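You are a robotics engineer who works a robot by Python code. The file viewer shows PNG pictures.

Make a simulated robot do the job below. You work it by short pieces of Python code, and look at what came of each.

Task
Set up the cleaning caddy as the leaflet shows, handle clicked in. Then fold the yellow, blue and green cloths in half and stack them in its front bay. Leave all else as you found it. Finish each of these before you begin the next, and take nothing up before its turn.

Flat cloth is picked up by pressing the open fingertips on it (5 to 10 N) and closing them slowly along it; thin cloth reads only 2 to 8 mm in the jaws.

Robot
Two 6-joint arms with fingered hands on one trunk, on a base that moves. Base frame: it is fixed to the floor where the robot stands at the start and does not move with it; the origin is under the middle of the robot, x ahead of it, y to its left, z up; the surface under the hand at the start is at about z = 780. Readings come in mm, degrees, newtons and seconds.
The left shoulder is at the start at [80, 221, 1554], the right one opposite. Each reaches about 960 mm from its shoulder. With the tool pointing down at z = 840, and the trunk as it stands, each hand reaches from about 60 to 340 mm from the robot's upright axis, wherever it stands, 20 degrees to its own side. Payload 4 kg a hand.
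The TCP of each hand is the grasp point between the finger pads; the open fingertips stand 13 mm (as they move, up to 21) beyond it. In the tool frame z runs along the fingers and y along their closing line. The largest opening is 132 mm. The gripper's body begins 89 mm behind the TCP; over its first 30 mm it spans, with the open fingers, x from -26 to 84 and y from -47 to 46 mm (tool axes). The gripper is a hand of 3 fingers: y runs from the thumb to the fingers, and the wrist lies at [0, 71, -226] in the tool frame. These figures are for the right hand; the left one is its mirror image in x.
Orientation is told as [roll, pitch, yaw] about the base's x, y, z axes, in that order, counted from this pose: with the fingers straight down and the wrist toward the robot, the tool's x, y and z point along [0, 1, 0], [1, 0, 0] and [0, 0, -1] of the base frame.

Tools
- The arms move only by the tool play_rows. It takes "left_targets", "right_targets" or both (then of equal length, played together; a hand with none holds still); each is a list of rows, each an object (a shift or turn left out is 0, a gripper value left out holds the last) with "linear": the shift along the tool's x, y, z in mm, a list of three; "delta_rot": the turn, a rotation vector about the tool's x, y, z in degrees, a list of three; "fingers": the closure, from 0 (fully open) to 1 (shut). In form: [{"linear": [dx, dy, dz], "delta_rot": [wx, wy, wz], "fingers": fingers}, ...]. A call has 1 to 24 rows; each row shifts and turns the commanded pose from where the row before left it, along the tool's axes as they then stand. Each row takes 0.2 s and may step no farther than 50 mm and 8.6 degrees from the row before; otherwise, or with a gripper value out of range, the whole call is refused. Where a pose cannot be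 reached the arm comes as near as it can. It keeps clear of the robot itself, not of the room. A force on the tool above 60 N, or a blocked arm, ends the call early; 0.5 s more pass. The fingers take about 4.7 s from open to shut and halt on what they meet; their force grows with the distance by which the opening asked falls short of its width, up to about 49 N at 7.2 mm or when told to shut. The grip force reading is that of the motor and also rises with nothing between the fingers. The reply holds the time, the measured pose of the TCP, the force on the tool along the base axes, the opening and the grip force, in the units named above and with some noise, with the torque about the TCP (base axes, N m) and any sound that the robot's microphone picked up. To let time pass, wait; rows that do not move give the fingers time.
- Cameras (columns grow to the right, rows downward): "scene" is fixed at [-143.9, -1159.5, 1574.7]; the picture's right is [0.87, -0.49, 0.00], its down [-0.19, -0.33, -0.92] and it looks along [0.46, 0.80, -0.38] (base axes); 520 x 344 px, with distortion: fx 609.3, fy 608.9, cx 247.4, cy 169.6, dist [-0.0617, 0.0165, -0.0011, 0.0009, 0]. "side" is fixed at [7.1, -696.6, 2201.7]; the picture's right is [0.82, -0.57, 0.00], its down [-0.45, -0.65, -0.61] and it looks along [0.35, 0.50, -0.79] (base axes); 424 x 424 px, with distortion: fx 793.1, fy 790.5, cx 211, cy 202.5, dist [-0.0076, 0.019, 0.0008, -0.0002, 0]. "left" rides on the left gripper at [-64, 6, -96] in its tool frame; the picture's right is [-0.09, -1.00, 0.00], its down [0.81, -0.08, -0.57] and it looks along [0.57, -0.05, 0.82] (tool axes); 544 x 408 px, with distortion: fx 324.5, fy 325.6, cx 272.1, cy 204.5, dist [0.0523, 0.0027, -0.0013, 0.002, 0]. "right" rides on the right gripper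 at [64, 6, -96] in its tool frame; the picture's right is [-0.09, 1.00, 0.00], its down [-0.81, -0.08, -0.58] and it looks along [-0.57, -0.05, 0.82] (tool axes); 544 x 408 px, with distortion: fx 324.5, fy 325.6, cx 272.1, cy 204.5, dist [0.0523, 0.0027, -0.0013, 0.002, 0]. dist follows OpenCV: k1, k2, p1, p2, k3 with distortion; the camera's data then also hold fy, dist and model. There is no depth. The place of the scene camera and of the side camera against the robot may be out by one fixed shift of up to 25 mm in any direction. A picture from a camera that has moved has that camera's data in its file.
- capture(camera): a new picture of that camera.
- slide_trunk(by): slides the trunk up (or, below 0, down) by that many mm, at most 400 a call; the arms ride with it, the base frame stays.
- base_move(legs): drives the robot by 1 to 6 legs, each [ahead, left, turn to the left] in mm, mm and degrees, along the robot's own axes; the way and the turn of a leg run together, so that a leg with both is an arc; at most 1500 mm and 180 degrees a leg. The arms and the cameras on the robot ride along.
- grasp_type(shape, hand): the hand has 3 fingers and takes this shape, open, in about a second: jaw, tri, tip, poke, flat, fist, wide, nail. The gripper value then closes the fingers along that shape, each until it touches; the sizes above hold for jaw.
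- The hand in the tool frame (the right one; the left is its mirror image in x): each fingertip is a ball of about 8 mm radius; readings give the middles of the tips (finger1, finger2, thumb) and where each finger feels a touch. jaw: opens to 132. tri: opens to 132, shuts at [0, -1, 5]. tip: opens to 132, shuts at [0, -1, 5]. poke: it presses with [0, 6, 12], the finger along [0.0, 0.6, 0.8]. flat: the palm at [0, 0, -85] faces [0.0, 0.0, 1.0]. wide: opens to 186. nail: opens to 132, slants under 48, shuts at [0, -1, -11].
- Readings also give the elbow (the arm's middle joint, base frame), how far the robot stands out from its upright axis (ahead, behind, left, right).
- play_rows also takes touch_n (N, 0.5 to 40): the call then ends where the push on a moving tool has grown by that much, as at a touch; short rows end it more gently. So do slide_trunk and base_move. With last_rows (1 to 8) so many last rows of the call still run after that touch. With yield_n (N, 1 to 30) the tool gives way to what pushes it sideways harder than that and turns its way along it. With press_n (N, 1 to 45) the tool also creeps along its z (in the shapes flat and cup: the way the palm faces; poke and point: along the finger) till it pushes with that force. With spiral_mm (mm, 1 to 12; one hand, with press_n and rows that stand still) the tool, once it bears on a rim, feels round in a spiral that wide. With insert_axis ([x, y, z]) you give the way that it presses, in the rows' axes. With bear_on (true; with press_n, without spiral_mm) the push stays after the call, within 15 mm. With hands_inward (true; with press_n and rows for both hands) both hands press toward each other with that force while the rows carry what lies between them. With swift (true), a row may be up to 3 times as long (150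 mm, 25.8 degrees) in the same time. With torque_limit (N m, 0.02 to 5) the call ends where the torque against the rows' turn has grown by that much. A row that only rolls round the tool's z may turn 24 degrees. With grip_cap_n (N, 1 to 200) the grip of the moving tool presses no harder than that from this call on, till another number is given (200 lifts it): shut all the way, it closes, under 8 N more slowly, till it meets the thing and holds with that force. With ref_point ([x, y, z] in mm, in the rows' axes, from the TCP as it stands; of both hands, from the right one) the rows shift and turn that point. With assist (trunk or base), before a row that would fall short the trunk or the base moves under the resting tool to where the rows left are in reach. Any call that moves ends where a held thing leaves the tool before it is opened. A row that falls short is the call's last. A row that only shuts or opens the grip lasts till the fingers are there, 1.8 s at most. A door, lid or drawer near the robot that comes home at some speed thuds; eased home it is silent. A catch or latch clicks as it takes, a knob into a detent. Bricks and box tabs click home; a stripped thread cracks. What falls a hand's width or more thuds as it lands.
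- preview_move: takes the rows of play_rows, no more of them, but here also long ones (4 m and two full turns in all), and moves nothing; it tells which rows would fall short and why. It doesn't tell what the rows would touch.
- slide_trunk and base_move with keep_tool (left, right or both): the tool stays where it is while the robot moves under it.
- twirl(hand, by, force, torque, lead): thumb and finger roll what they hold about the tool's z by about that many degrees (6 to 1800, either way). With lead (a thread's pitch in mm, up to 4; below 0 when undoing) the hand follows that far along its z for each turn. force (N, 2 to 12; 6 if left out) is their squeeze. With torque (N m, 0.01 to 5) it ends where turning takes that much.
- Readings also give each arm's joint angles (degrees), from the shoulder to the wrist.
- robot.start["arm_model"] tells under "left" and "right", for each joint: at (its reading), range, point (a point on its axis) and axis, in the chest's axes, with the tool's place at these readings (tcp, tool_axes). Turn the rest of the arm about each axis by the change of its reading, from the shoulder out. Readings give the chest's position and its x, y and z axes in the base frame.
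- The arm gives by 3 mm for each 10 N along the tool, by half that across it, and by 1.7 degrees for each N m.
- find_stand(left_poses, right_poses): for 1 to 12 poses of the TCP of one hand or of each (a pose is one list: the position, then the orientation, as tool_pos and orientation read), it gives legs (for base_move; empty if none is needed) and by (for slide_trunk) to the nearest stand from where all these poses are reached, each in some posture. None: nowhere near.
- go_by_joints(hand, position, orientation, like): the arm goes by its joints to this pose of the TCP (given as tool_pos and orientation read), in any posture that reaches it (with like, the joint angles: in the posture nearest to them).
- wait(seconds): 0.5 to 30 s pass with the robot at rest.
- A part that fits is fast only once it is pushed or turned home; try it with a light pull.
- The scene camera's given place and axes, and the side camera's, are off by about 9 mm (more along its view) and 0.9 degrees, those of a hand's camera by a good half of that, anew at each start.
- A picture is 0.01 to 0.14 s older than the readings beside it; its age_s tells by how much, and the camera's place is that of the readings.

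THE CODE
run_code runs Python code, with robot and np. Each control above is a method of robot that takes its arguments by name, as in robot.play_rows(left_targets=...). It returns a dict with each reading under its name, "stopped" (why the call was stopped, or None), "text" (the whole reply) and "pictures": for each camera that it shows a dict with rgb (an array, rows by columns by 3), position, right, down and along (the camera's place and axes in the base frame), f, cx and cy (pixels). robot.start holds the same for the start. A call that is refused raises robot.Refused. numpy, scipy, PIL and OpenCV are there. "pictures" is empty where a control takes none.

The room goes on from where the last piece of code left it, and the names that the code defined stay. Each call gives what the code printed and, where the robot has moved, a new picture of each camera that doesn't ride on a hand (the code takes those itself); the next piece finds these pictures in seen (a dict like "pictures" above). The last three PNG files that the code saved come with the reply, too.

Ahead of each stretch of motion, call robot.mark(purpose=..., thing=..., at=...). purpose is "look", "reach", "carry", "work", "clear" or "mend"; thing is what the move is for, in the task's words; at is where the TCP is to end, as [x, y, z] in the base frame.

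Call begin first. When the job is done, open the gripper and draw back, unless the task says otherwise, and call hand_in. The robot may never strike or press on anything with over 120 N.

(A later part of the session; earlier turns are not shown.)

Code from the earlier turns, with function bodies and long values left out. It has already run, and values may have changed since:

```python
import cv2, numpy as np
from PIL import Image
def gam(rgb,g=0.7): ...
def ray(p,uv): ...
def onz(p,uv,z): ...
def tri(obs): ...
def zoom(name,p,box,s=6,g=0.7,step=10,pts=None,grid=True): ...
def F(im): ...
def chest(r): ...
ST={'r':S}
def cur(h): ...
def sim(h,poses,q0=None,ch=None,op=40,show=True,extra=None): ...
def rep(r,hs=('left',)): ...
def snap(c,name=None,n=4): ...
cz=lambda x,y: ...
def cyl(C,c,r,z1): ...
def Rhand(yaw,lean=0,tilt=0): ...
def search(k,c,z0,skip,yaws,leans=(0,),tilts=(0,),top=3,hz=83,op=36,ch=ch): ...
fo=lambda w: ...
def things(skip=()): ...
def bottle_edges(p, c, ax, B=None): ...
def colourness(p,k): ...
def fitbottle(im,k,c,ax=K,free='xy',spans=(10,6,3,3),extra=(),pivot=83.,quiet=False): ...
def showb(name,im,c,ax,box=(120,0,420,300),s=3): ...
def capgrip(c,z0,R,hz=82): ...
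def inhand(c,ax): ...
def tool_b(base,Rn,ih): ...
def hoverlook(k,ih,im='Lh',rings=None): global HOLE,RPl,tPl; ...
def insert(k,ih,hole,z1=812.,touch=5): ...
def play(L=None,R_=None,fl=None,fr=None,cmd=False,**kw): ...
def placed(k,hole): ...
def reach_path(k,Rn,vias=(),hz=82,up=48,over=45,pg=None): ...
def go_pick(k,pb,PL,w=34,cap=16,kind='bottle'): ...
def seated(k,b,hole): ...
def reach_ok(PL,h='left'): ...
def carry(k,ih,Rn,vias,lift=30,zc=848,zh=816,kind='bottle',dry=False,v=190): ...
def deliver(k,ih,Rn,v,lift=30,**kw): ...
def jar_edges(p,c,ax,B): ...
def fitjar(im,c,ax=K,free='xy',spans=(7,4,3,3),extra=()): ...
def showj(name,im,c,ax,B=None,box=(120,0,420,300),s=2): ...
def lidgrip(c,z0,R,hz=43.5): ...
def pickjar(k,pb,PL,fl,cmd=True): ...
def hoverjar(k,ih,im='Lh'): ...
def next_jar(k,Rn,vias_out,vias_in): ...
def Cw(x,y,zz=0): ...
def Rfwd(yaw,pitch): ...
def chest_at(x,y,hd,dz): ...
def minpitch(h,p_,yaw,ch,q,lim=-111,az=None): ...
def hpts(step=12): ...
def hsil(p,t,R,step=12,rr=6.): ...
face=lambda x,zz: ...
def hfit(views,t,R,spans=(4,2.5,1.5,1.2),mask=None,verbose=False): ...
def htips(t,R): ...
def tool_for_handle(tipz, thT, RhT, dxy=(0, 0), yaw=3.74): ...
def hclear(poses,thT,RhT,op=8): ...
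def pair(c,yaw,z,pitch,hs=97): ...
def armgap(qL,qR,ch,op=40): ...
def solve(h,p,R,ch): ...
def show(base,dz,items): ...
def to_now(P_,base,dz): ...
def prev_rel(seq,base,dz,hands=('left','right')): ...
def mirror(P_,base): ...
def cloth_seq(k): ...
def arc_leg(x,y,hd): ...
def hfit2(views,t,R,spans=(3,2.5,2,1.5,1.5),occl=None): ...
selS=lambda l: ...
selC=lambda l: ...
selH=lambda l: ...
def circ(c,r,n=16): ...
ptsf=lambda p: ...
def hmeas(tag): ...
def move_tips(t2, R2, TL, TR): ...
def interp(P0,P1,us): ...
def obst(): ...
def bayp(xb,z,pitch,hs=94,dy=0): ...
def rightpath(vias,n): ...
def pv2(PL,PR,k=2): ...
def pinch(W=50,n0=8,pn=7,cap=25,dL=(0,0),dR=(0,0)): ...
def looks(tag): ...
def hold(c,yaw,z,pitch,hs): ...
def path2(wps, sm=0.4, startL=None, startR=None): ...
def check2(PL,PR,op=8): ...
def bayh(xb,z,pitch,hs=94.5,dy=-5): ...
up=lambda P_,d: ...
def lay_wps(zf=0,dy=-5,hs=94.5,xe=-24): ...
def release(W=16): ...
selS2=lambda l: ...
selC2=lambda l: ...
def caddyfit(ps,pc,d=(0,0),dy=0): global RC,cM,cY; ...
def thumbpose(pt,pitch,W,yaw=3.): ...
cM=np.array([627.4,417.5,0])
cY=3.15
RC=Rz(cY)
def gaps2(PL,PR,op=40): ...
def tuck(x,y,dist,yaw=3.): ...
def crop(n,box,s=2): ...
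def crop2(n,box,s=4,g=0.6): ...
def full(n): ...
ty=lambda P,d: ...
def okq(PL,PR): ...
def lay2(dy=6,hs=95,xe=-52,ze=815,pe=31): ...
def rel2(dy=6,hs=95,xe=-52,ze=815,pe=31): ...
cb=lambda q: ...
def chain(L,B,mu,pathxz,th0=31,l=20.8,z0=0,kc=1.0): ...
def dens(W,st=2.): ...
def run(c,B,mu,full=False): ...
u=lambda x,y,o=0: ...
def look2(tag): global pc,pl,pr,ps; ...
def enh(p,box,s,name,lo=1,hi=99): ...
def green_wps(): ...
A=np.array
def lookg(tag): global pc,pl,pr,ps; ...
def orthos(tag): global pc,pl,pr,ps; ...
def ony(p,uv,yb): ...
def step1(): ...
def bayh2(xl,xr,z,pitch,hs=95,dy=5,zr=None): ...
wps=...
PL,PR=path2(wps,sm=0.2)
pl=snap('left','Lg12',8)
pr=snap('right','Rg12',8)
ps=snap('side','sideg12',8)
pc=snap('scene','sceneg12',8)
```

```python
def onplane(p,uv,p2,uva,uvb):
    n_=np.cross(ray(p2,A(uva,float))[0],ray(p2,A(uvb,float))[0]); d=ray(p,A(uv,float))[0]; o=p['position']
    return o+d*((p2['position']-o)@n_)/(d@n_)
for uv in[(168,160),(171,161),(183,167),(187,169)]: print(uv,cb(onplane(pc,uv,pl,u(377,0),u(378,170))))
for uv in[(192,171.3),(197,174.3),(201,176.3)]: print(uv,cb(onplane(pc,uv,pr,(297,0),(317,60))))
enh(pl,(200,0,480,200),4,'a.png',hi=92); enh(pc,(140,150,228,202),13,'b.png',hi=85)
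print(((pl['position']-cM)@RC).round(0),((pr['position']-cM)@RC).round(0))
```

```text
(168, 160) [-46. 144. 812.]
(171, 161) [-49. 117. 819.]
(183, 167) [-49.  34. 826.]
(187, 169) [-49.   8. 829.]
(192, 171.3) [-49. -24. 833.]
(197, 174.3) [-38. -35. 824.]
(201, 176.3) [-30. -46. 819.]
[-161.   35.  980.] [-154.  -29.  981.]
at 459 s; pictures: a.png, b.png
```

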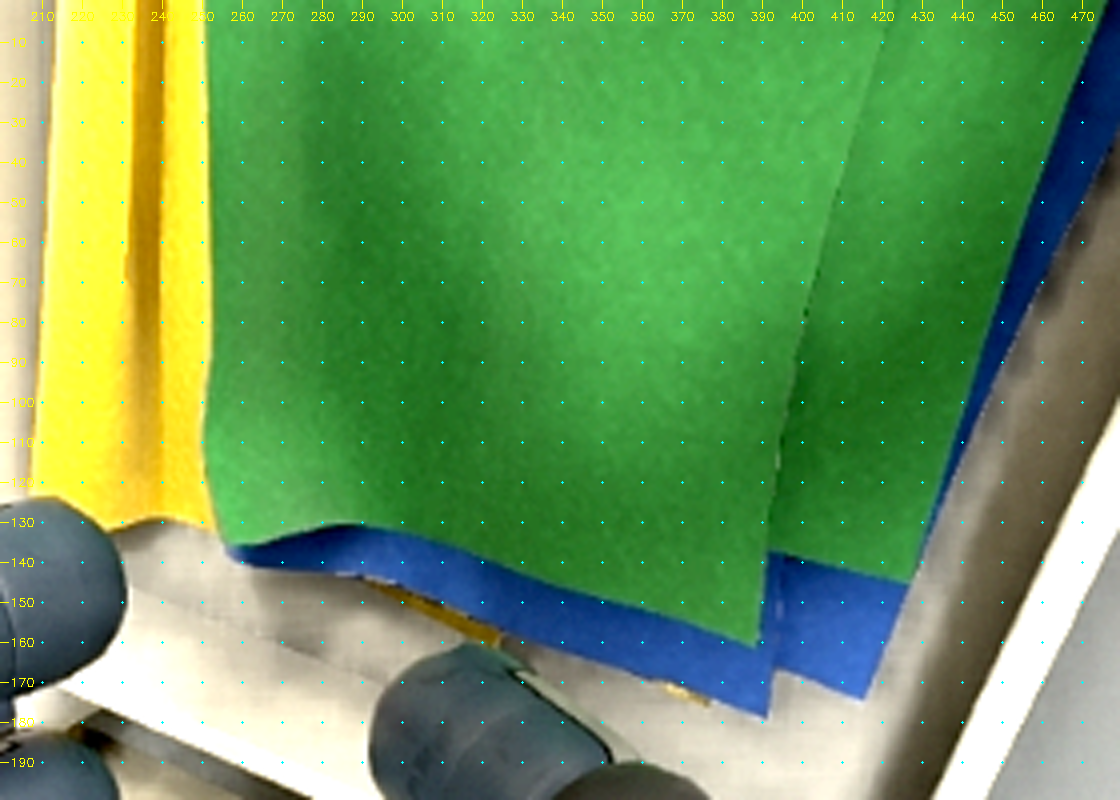

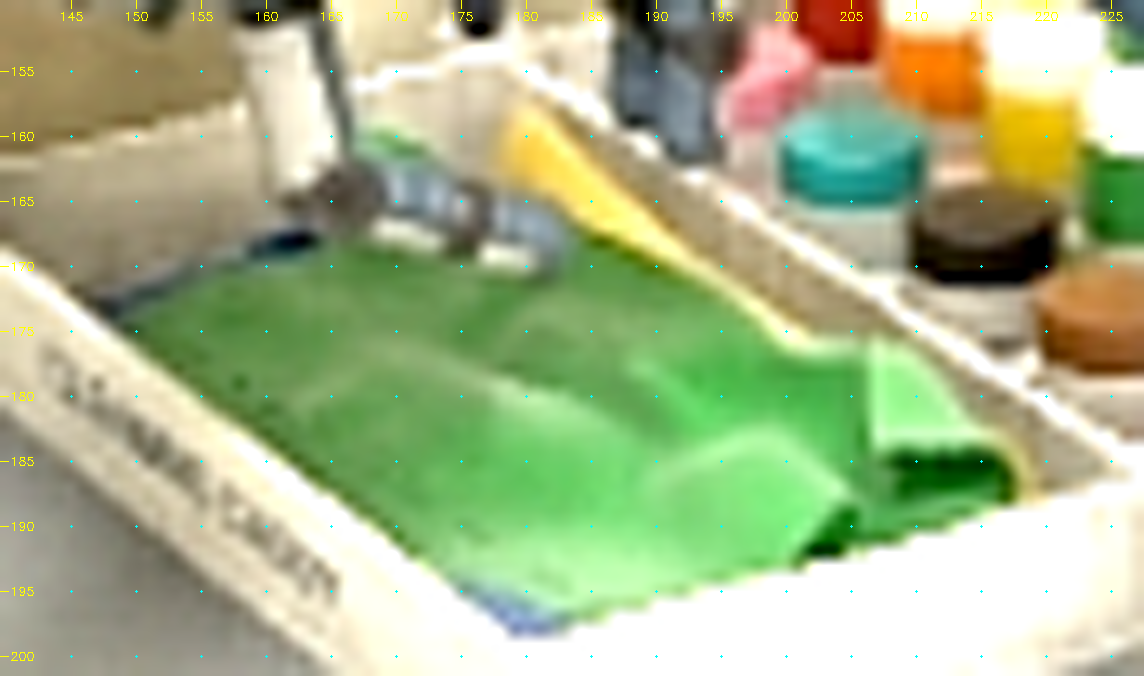

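```python
DT=55
def out_wps(): return [(pair((455,365),3,950,31.5,97),120),(pair((388,165),2,935,26,102),200)]
sL=(cur('left')[0]+[0,0,DT],cur('left')[1]); sR=(cur('right')[0]+[0,0,DT],cur('right')[1])
PL,PR=path2(out_wps(),sm=0.6,startL=sL,startR=sR); bad=okq(up(PL,DT),up(PR,DT)); print(len(PL),bad)
ch=chest(ST['r']); chL=(ch[0]+[0,0,DT],ch[1])
for h,P_ in(('left',PL),('right',PR)): sim(h,P_,ch=chL,op=90,extra=obst())
print(gaps2(up(PL,DT),up(PR,DT),op=100))
if not bad:
    robot.mark(purpose='clear',thing='cleaning caddy',at=PL[-1][0].round(0).tolist())
    r=rep(robot.slide_trunk(by=DT),('left','right'))
    snap('left','Lg13',4); snap('right','Rg13',4); snap('scene','sceneg13',6)
    PL,PR=path2(out_wps(),sm=0.6); bad=okq(PL,PR); print(bad)
    if not bad and not r['stopped']:
        r=play(L=PL,R_=PR,fl=0.0,fr=0.0)
ps=snap('side','sideg14',8); pc=snap('scene','sceneg14',8)
zoom('a.png',ps,(60,50,255,225),s=6,g=0.55); zoom('b.png',pc,(125,115,270,215),s=8,g=0.55)
Image.fromarray(np.hstack([gam(F('Lg13')['rgb'],0.5),gam(F('Rg13')['rgb'],0.5)])).resize((1632,612),Image.BICUBIC).save('c.png')
```

```text
12 []
left 12 rows; ik err 0.1 end [ -24.  -23.  121.    6. -111.   27.] min [ -24.  -23.  109.   -3. -111.  -22.] max [  24.   -6.  122.    6. -109.   27.] 
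    [(38, 'lwall', 'wrist', 0), (66, 'handle', 'fing', 0), (88, 'front', 'fing', 1), (105, 'sides', 'fing', 0)]
right 12 rows; ik err 0.2 end [ -33.  -18.  118.    8. -111.   33.] min [ -52.  -18.   76.    5. -111.   33.] max [ -33.   20.  118.    8. -101.   50.] 
    [(63, 'handle', 'fing', 0), (88, 'front', 'fing', 2), (95, 'sides', 'fing', 3), (138, 'rear', 'fing', 0)]
[11, 12, 13, 15, 16, 18, 20, 21, 23, 25, 26, 26]
t=459.8 stopped: None {}
  left [513.3, 508.1, 953.6] [0.3, -33.7, 2.9] F [0.2, 0.1, -1.4] T [-0.06, -0.03, -0.1] w 21.0 g 0.0 q [24.5, -6.1, 0.0, 109.4, -2.7, -108.9, -22.3]
  right [527.8, 318.6, 953.7] [-0.2, -33.8, 3.3] F [-0.6, 0.5, 0.3] T [-0.05, -0.04, -0.02] w 21.8 g 0.1 q [-50.7, 20.3, 0.0, 76.6, 4.5, -101.0, 48.4]
[]
t=463.6 stopped: None {}
  left [384.3, 267.1, 935.0] [-0.2, -26.2, 2.4] F [0.0, 0.4, -0.9] T [-0.1, 0.0, -0.11] w 132.0 g 0.0 q [-24.2, -23.2, 0.0, 121.5, 6.6, -110.4, 28.0]
  right [390.7, 63.2, 933.8] [0.1, -26.3, 2.1] F [0.3, 0.5, 0.4] T [-0.04, 0.08, -0.01] w 131.2 g 0.1 q [-33.3, -18.8, 0.0, 118.1, 7.6, -110.9, 33.3]
  extra {"left joints allow a turn about the tool's z of": [20.0, -130.0], "right joints allow a turn about the tool's z of": [120.0, -10.0]}
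at 464 s; pictures: scene, side, a.png, b.png, c.png
```

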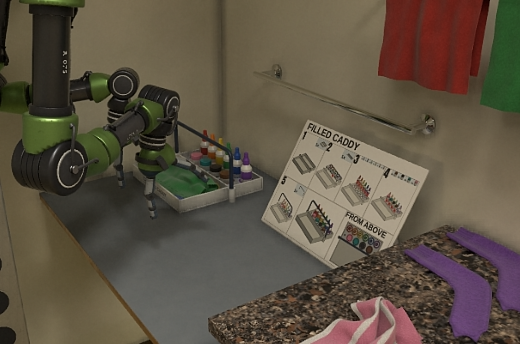

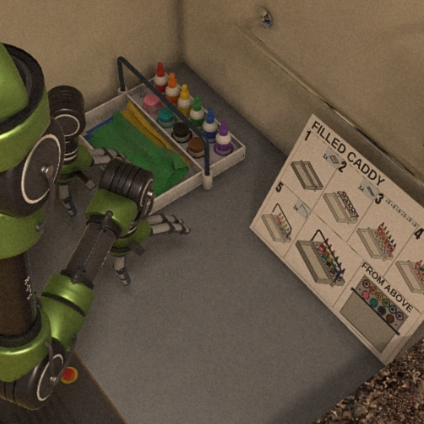

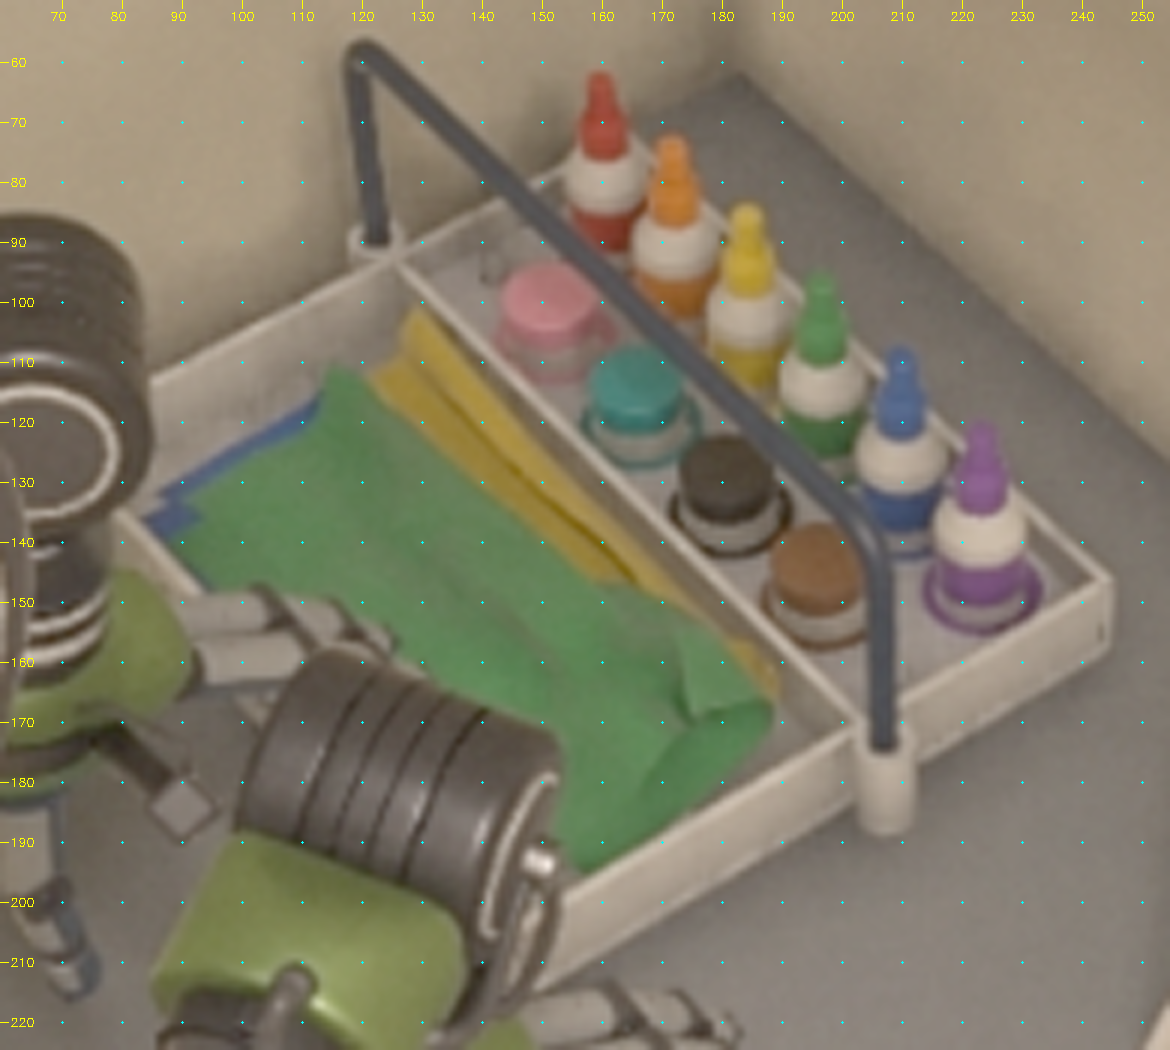

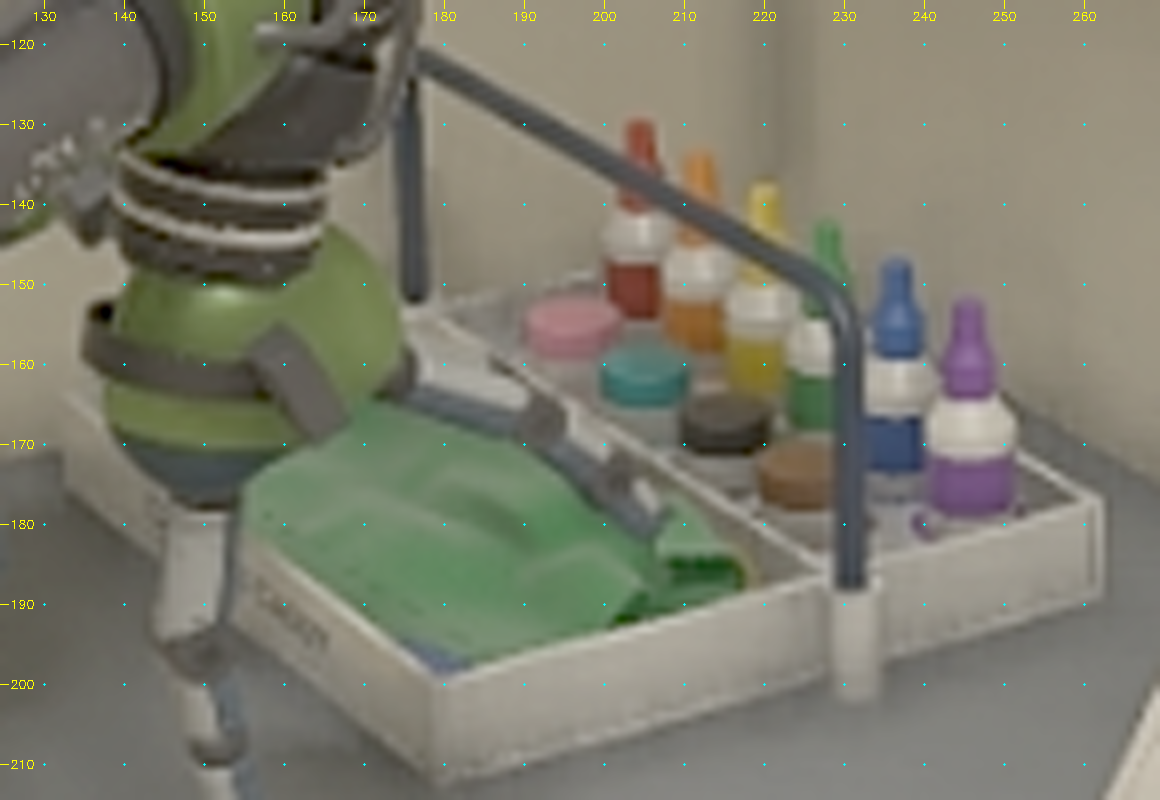

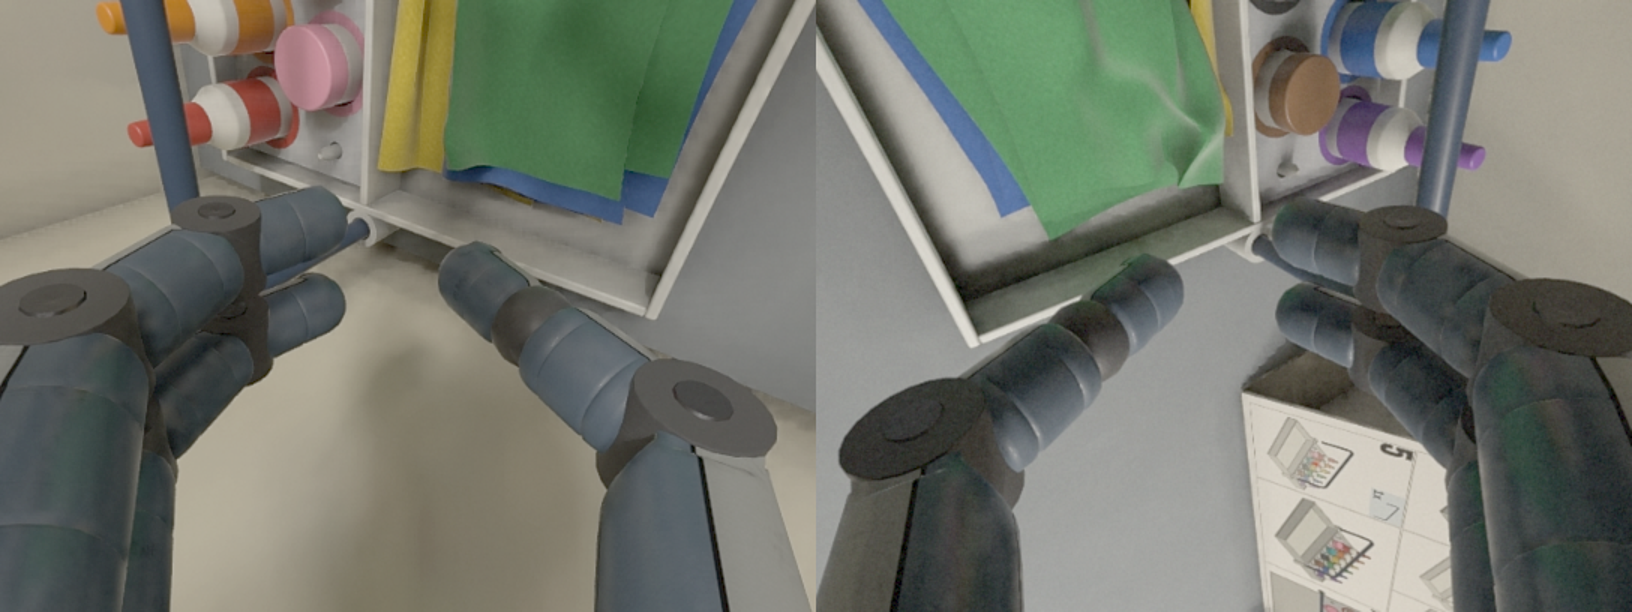

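```python
s0=robot.start['pictures']['scene']['rgb']; d0=robot.start['pictures']['side']['rgb']
Image.fromarray(np.hstack([gam(s0,0.7),gam(pc['rgb'],0.7)])).resize((1820,602),Image.BICUBIC).save('a.png')
Image.fromarray(np.hstack([gam(d0,0.7),gam(ps['rgb'],0.7)])).resize((1696,848),Image.BICUBIC).save('b.png')
z1=cv2.resize(gam(ps['rgb'],0.7)[265:360,325:424],None,fx=8,fy=8,interpolation=cv2.INTER_CUBIC); z2=cv2.resize(gam(pc['rgb'],0.7)[195:290,315:414],None,fx=8,fy=8,interpolation=cv2.INTER_CUBIC)
Image.fromarray(np.hstack([z1,z2])).save('c.png')
c0=(cM.copy(),cY,RC.copy())
try: caddyfit(ps,pc)
except Exception as e: print(e)
print('before',c0[0],c0[1])
```

```text
n [147, 127] med 0.23
bar [627.3 418.5 931.9] tips [618.6 588.2 790.3] [637.9 248.8 790.6]
[627.5 418.5   0. ] 3.2634490708256436
before [627.4 417.5   0. ] 3.15
at 464 s; pictures: a.png, b.png, c.png
```

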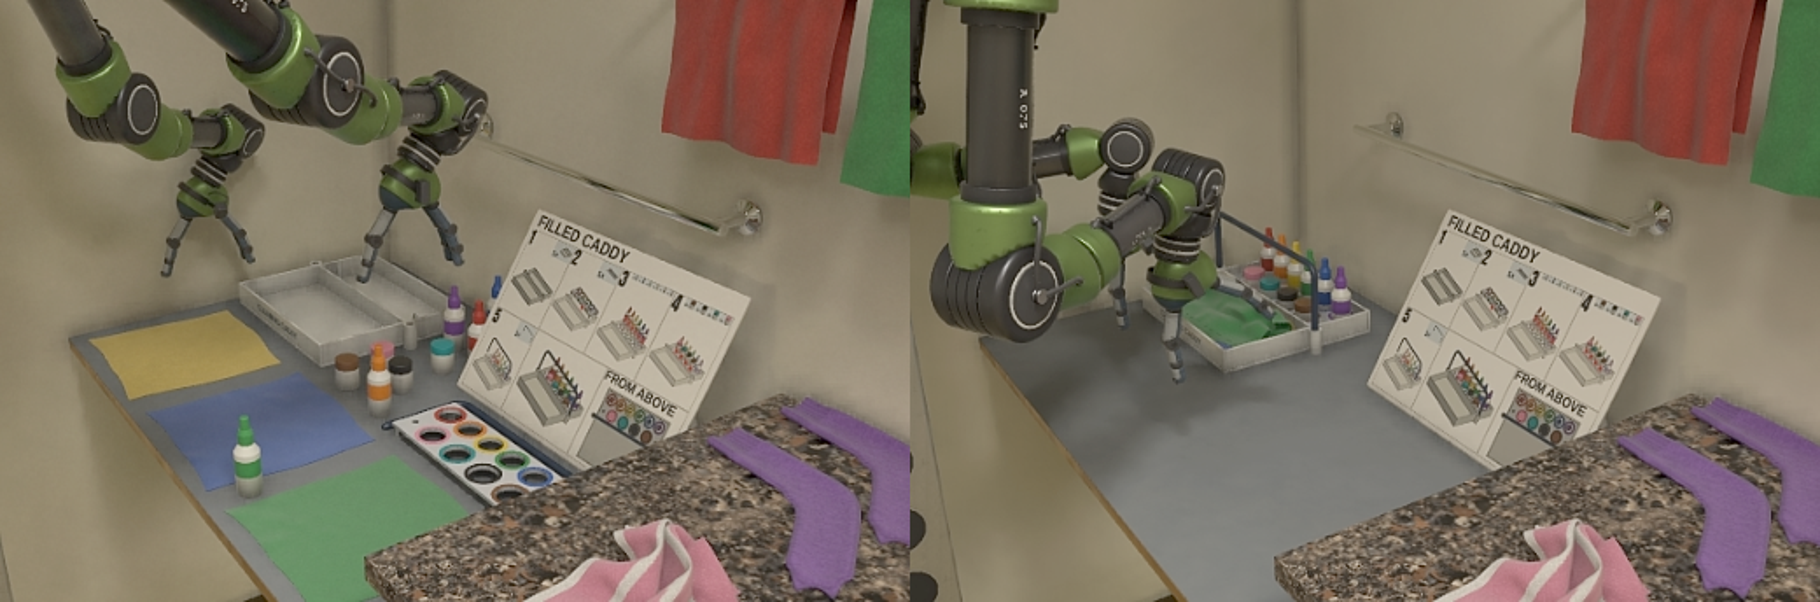

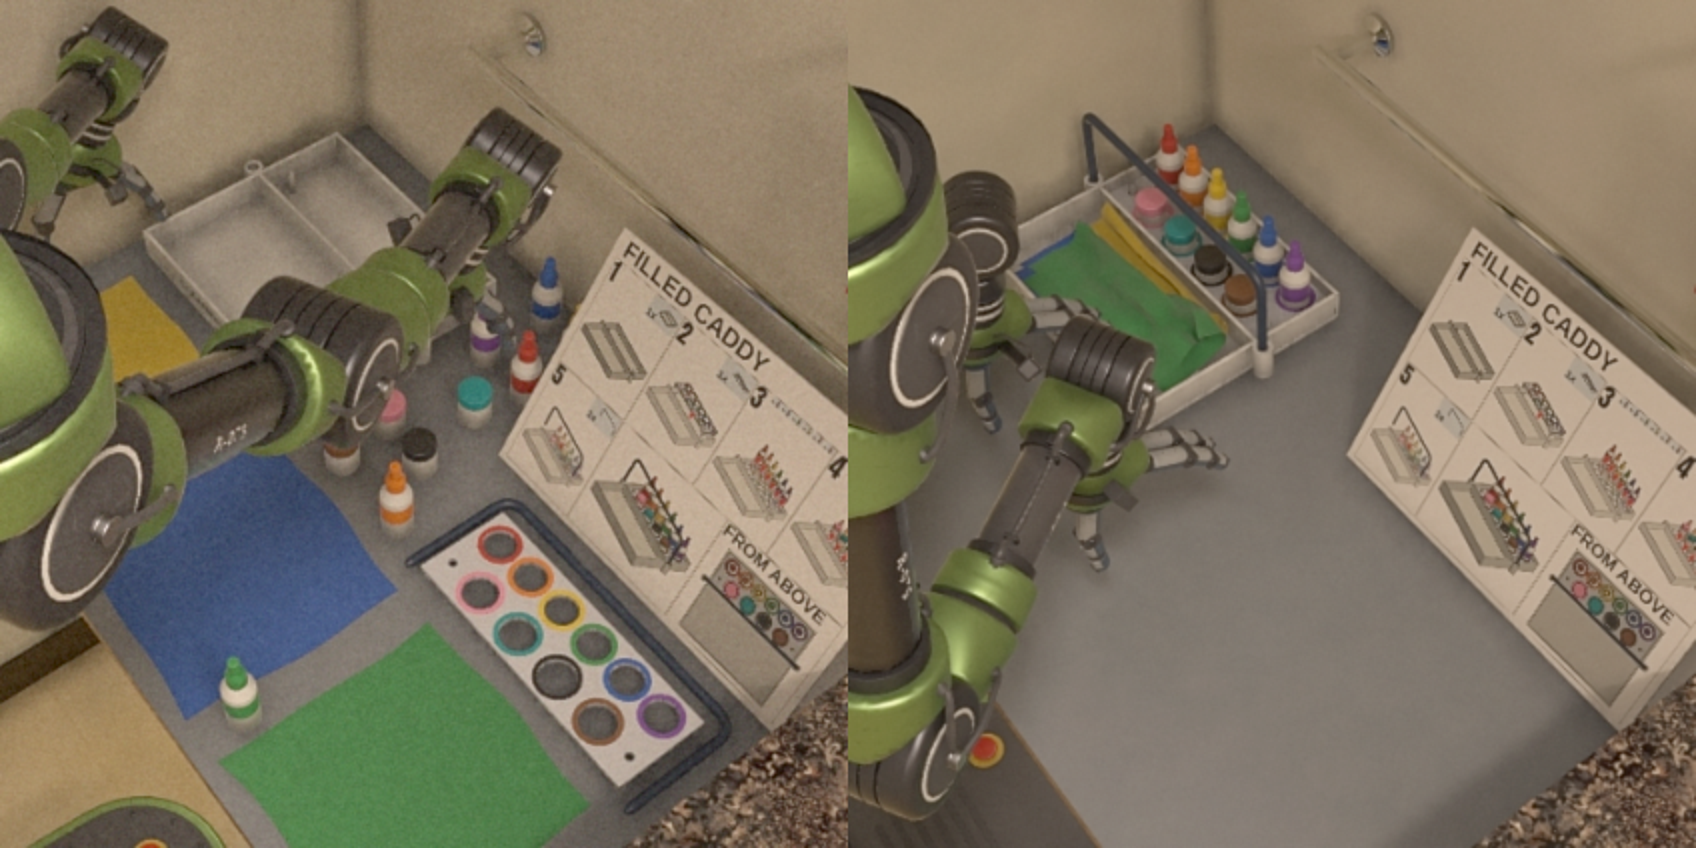

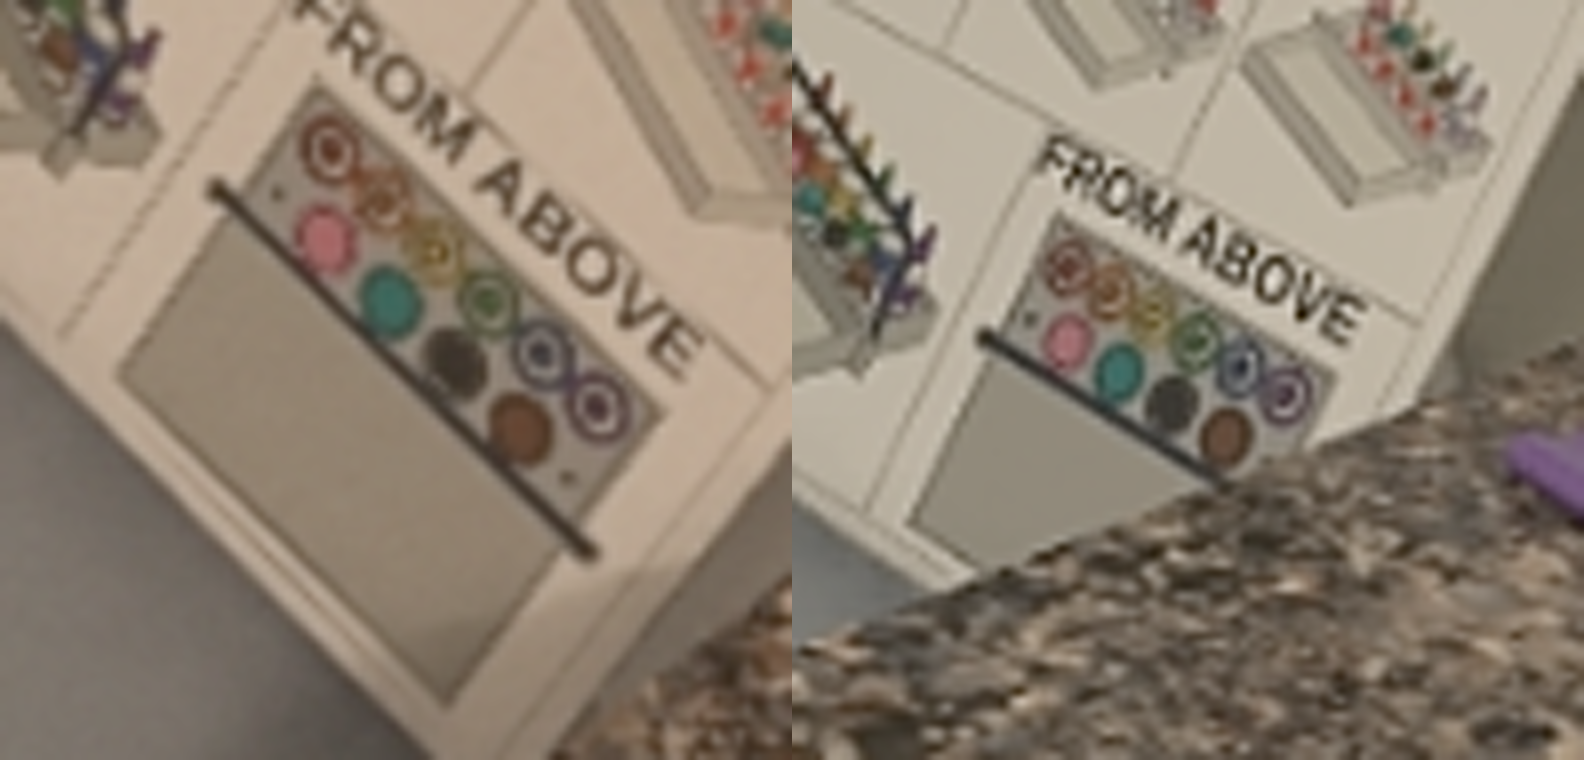

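Request:
hand_in()

```text
Handed in.
```

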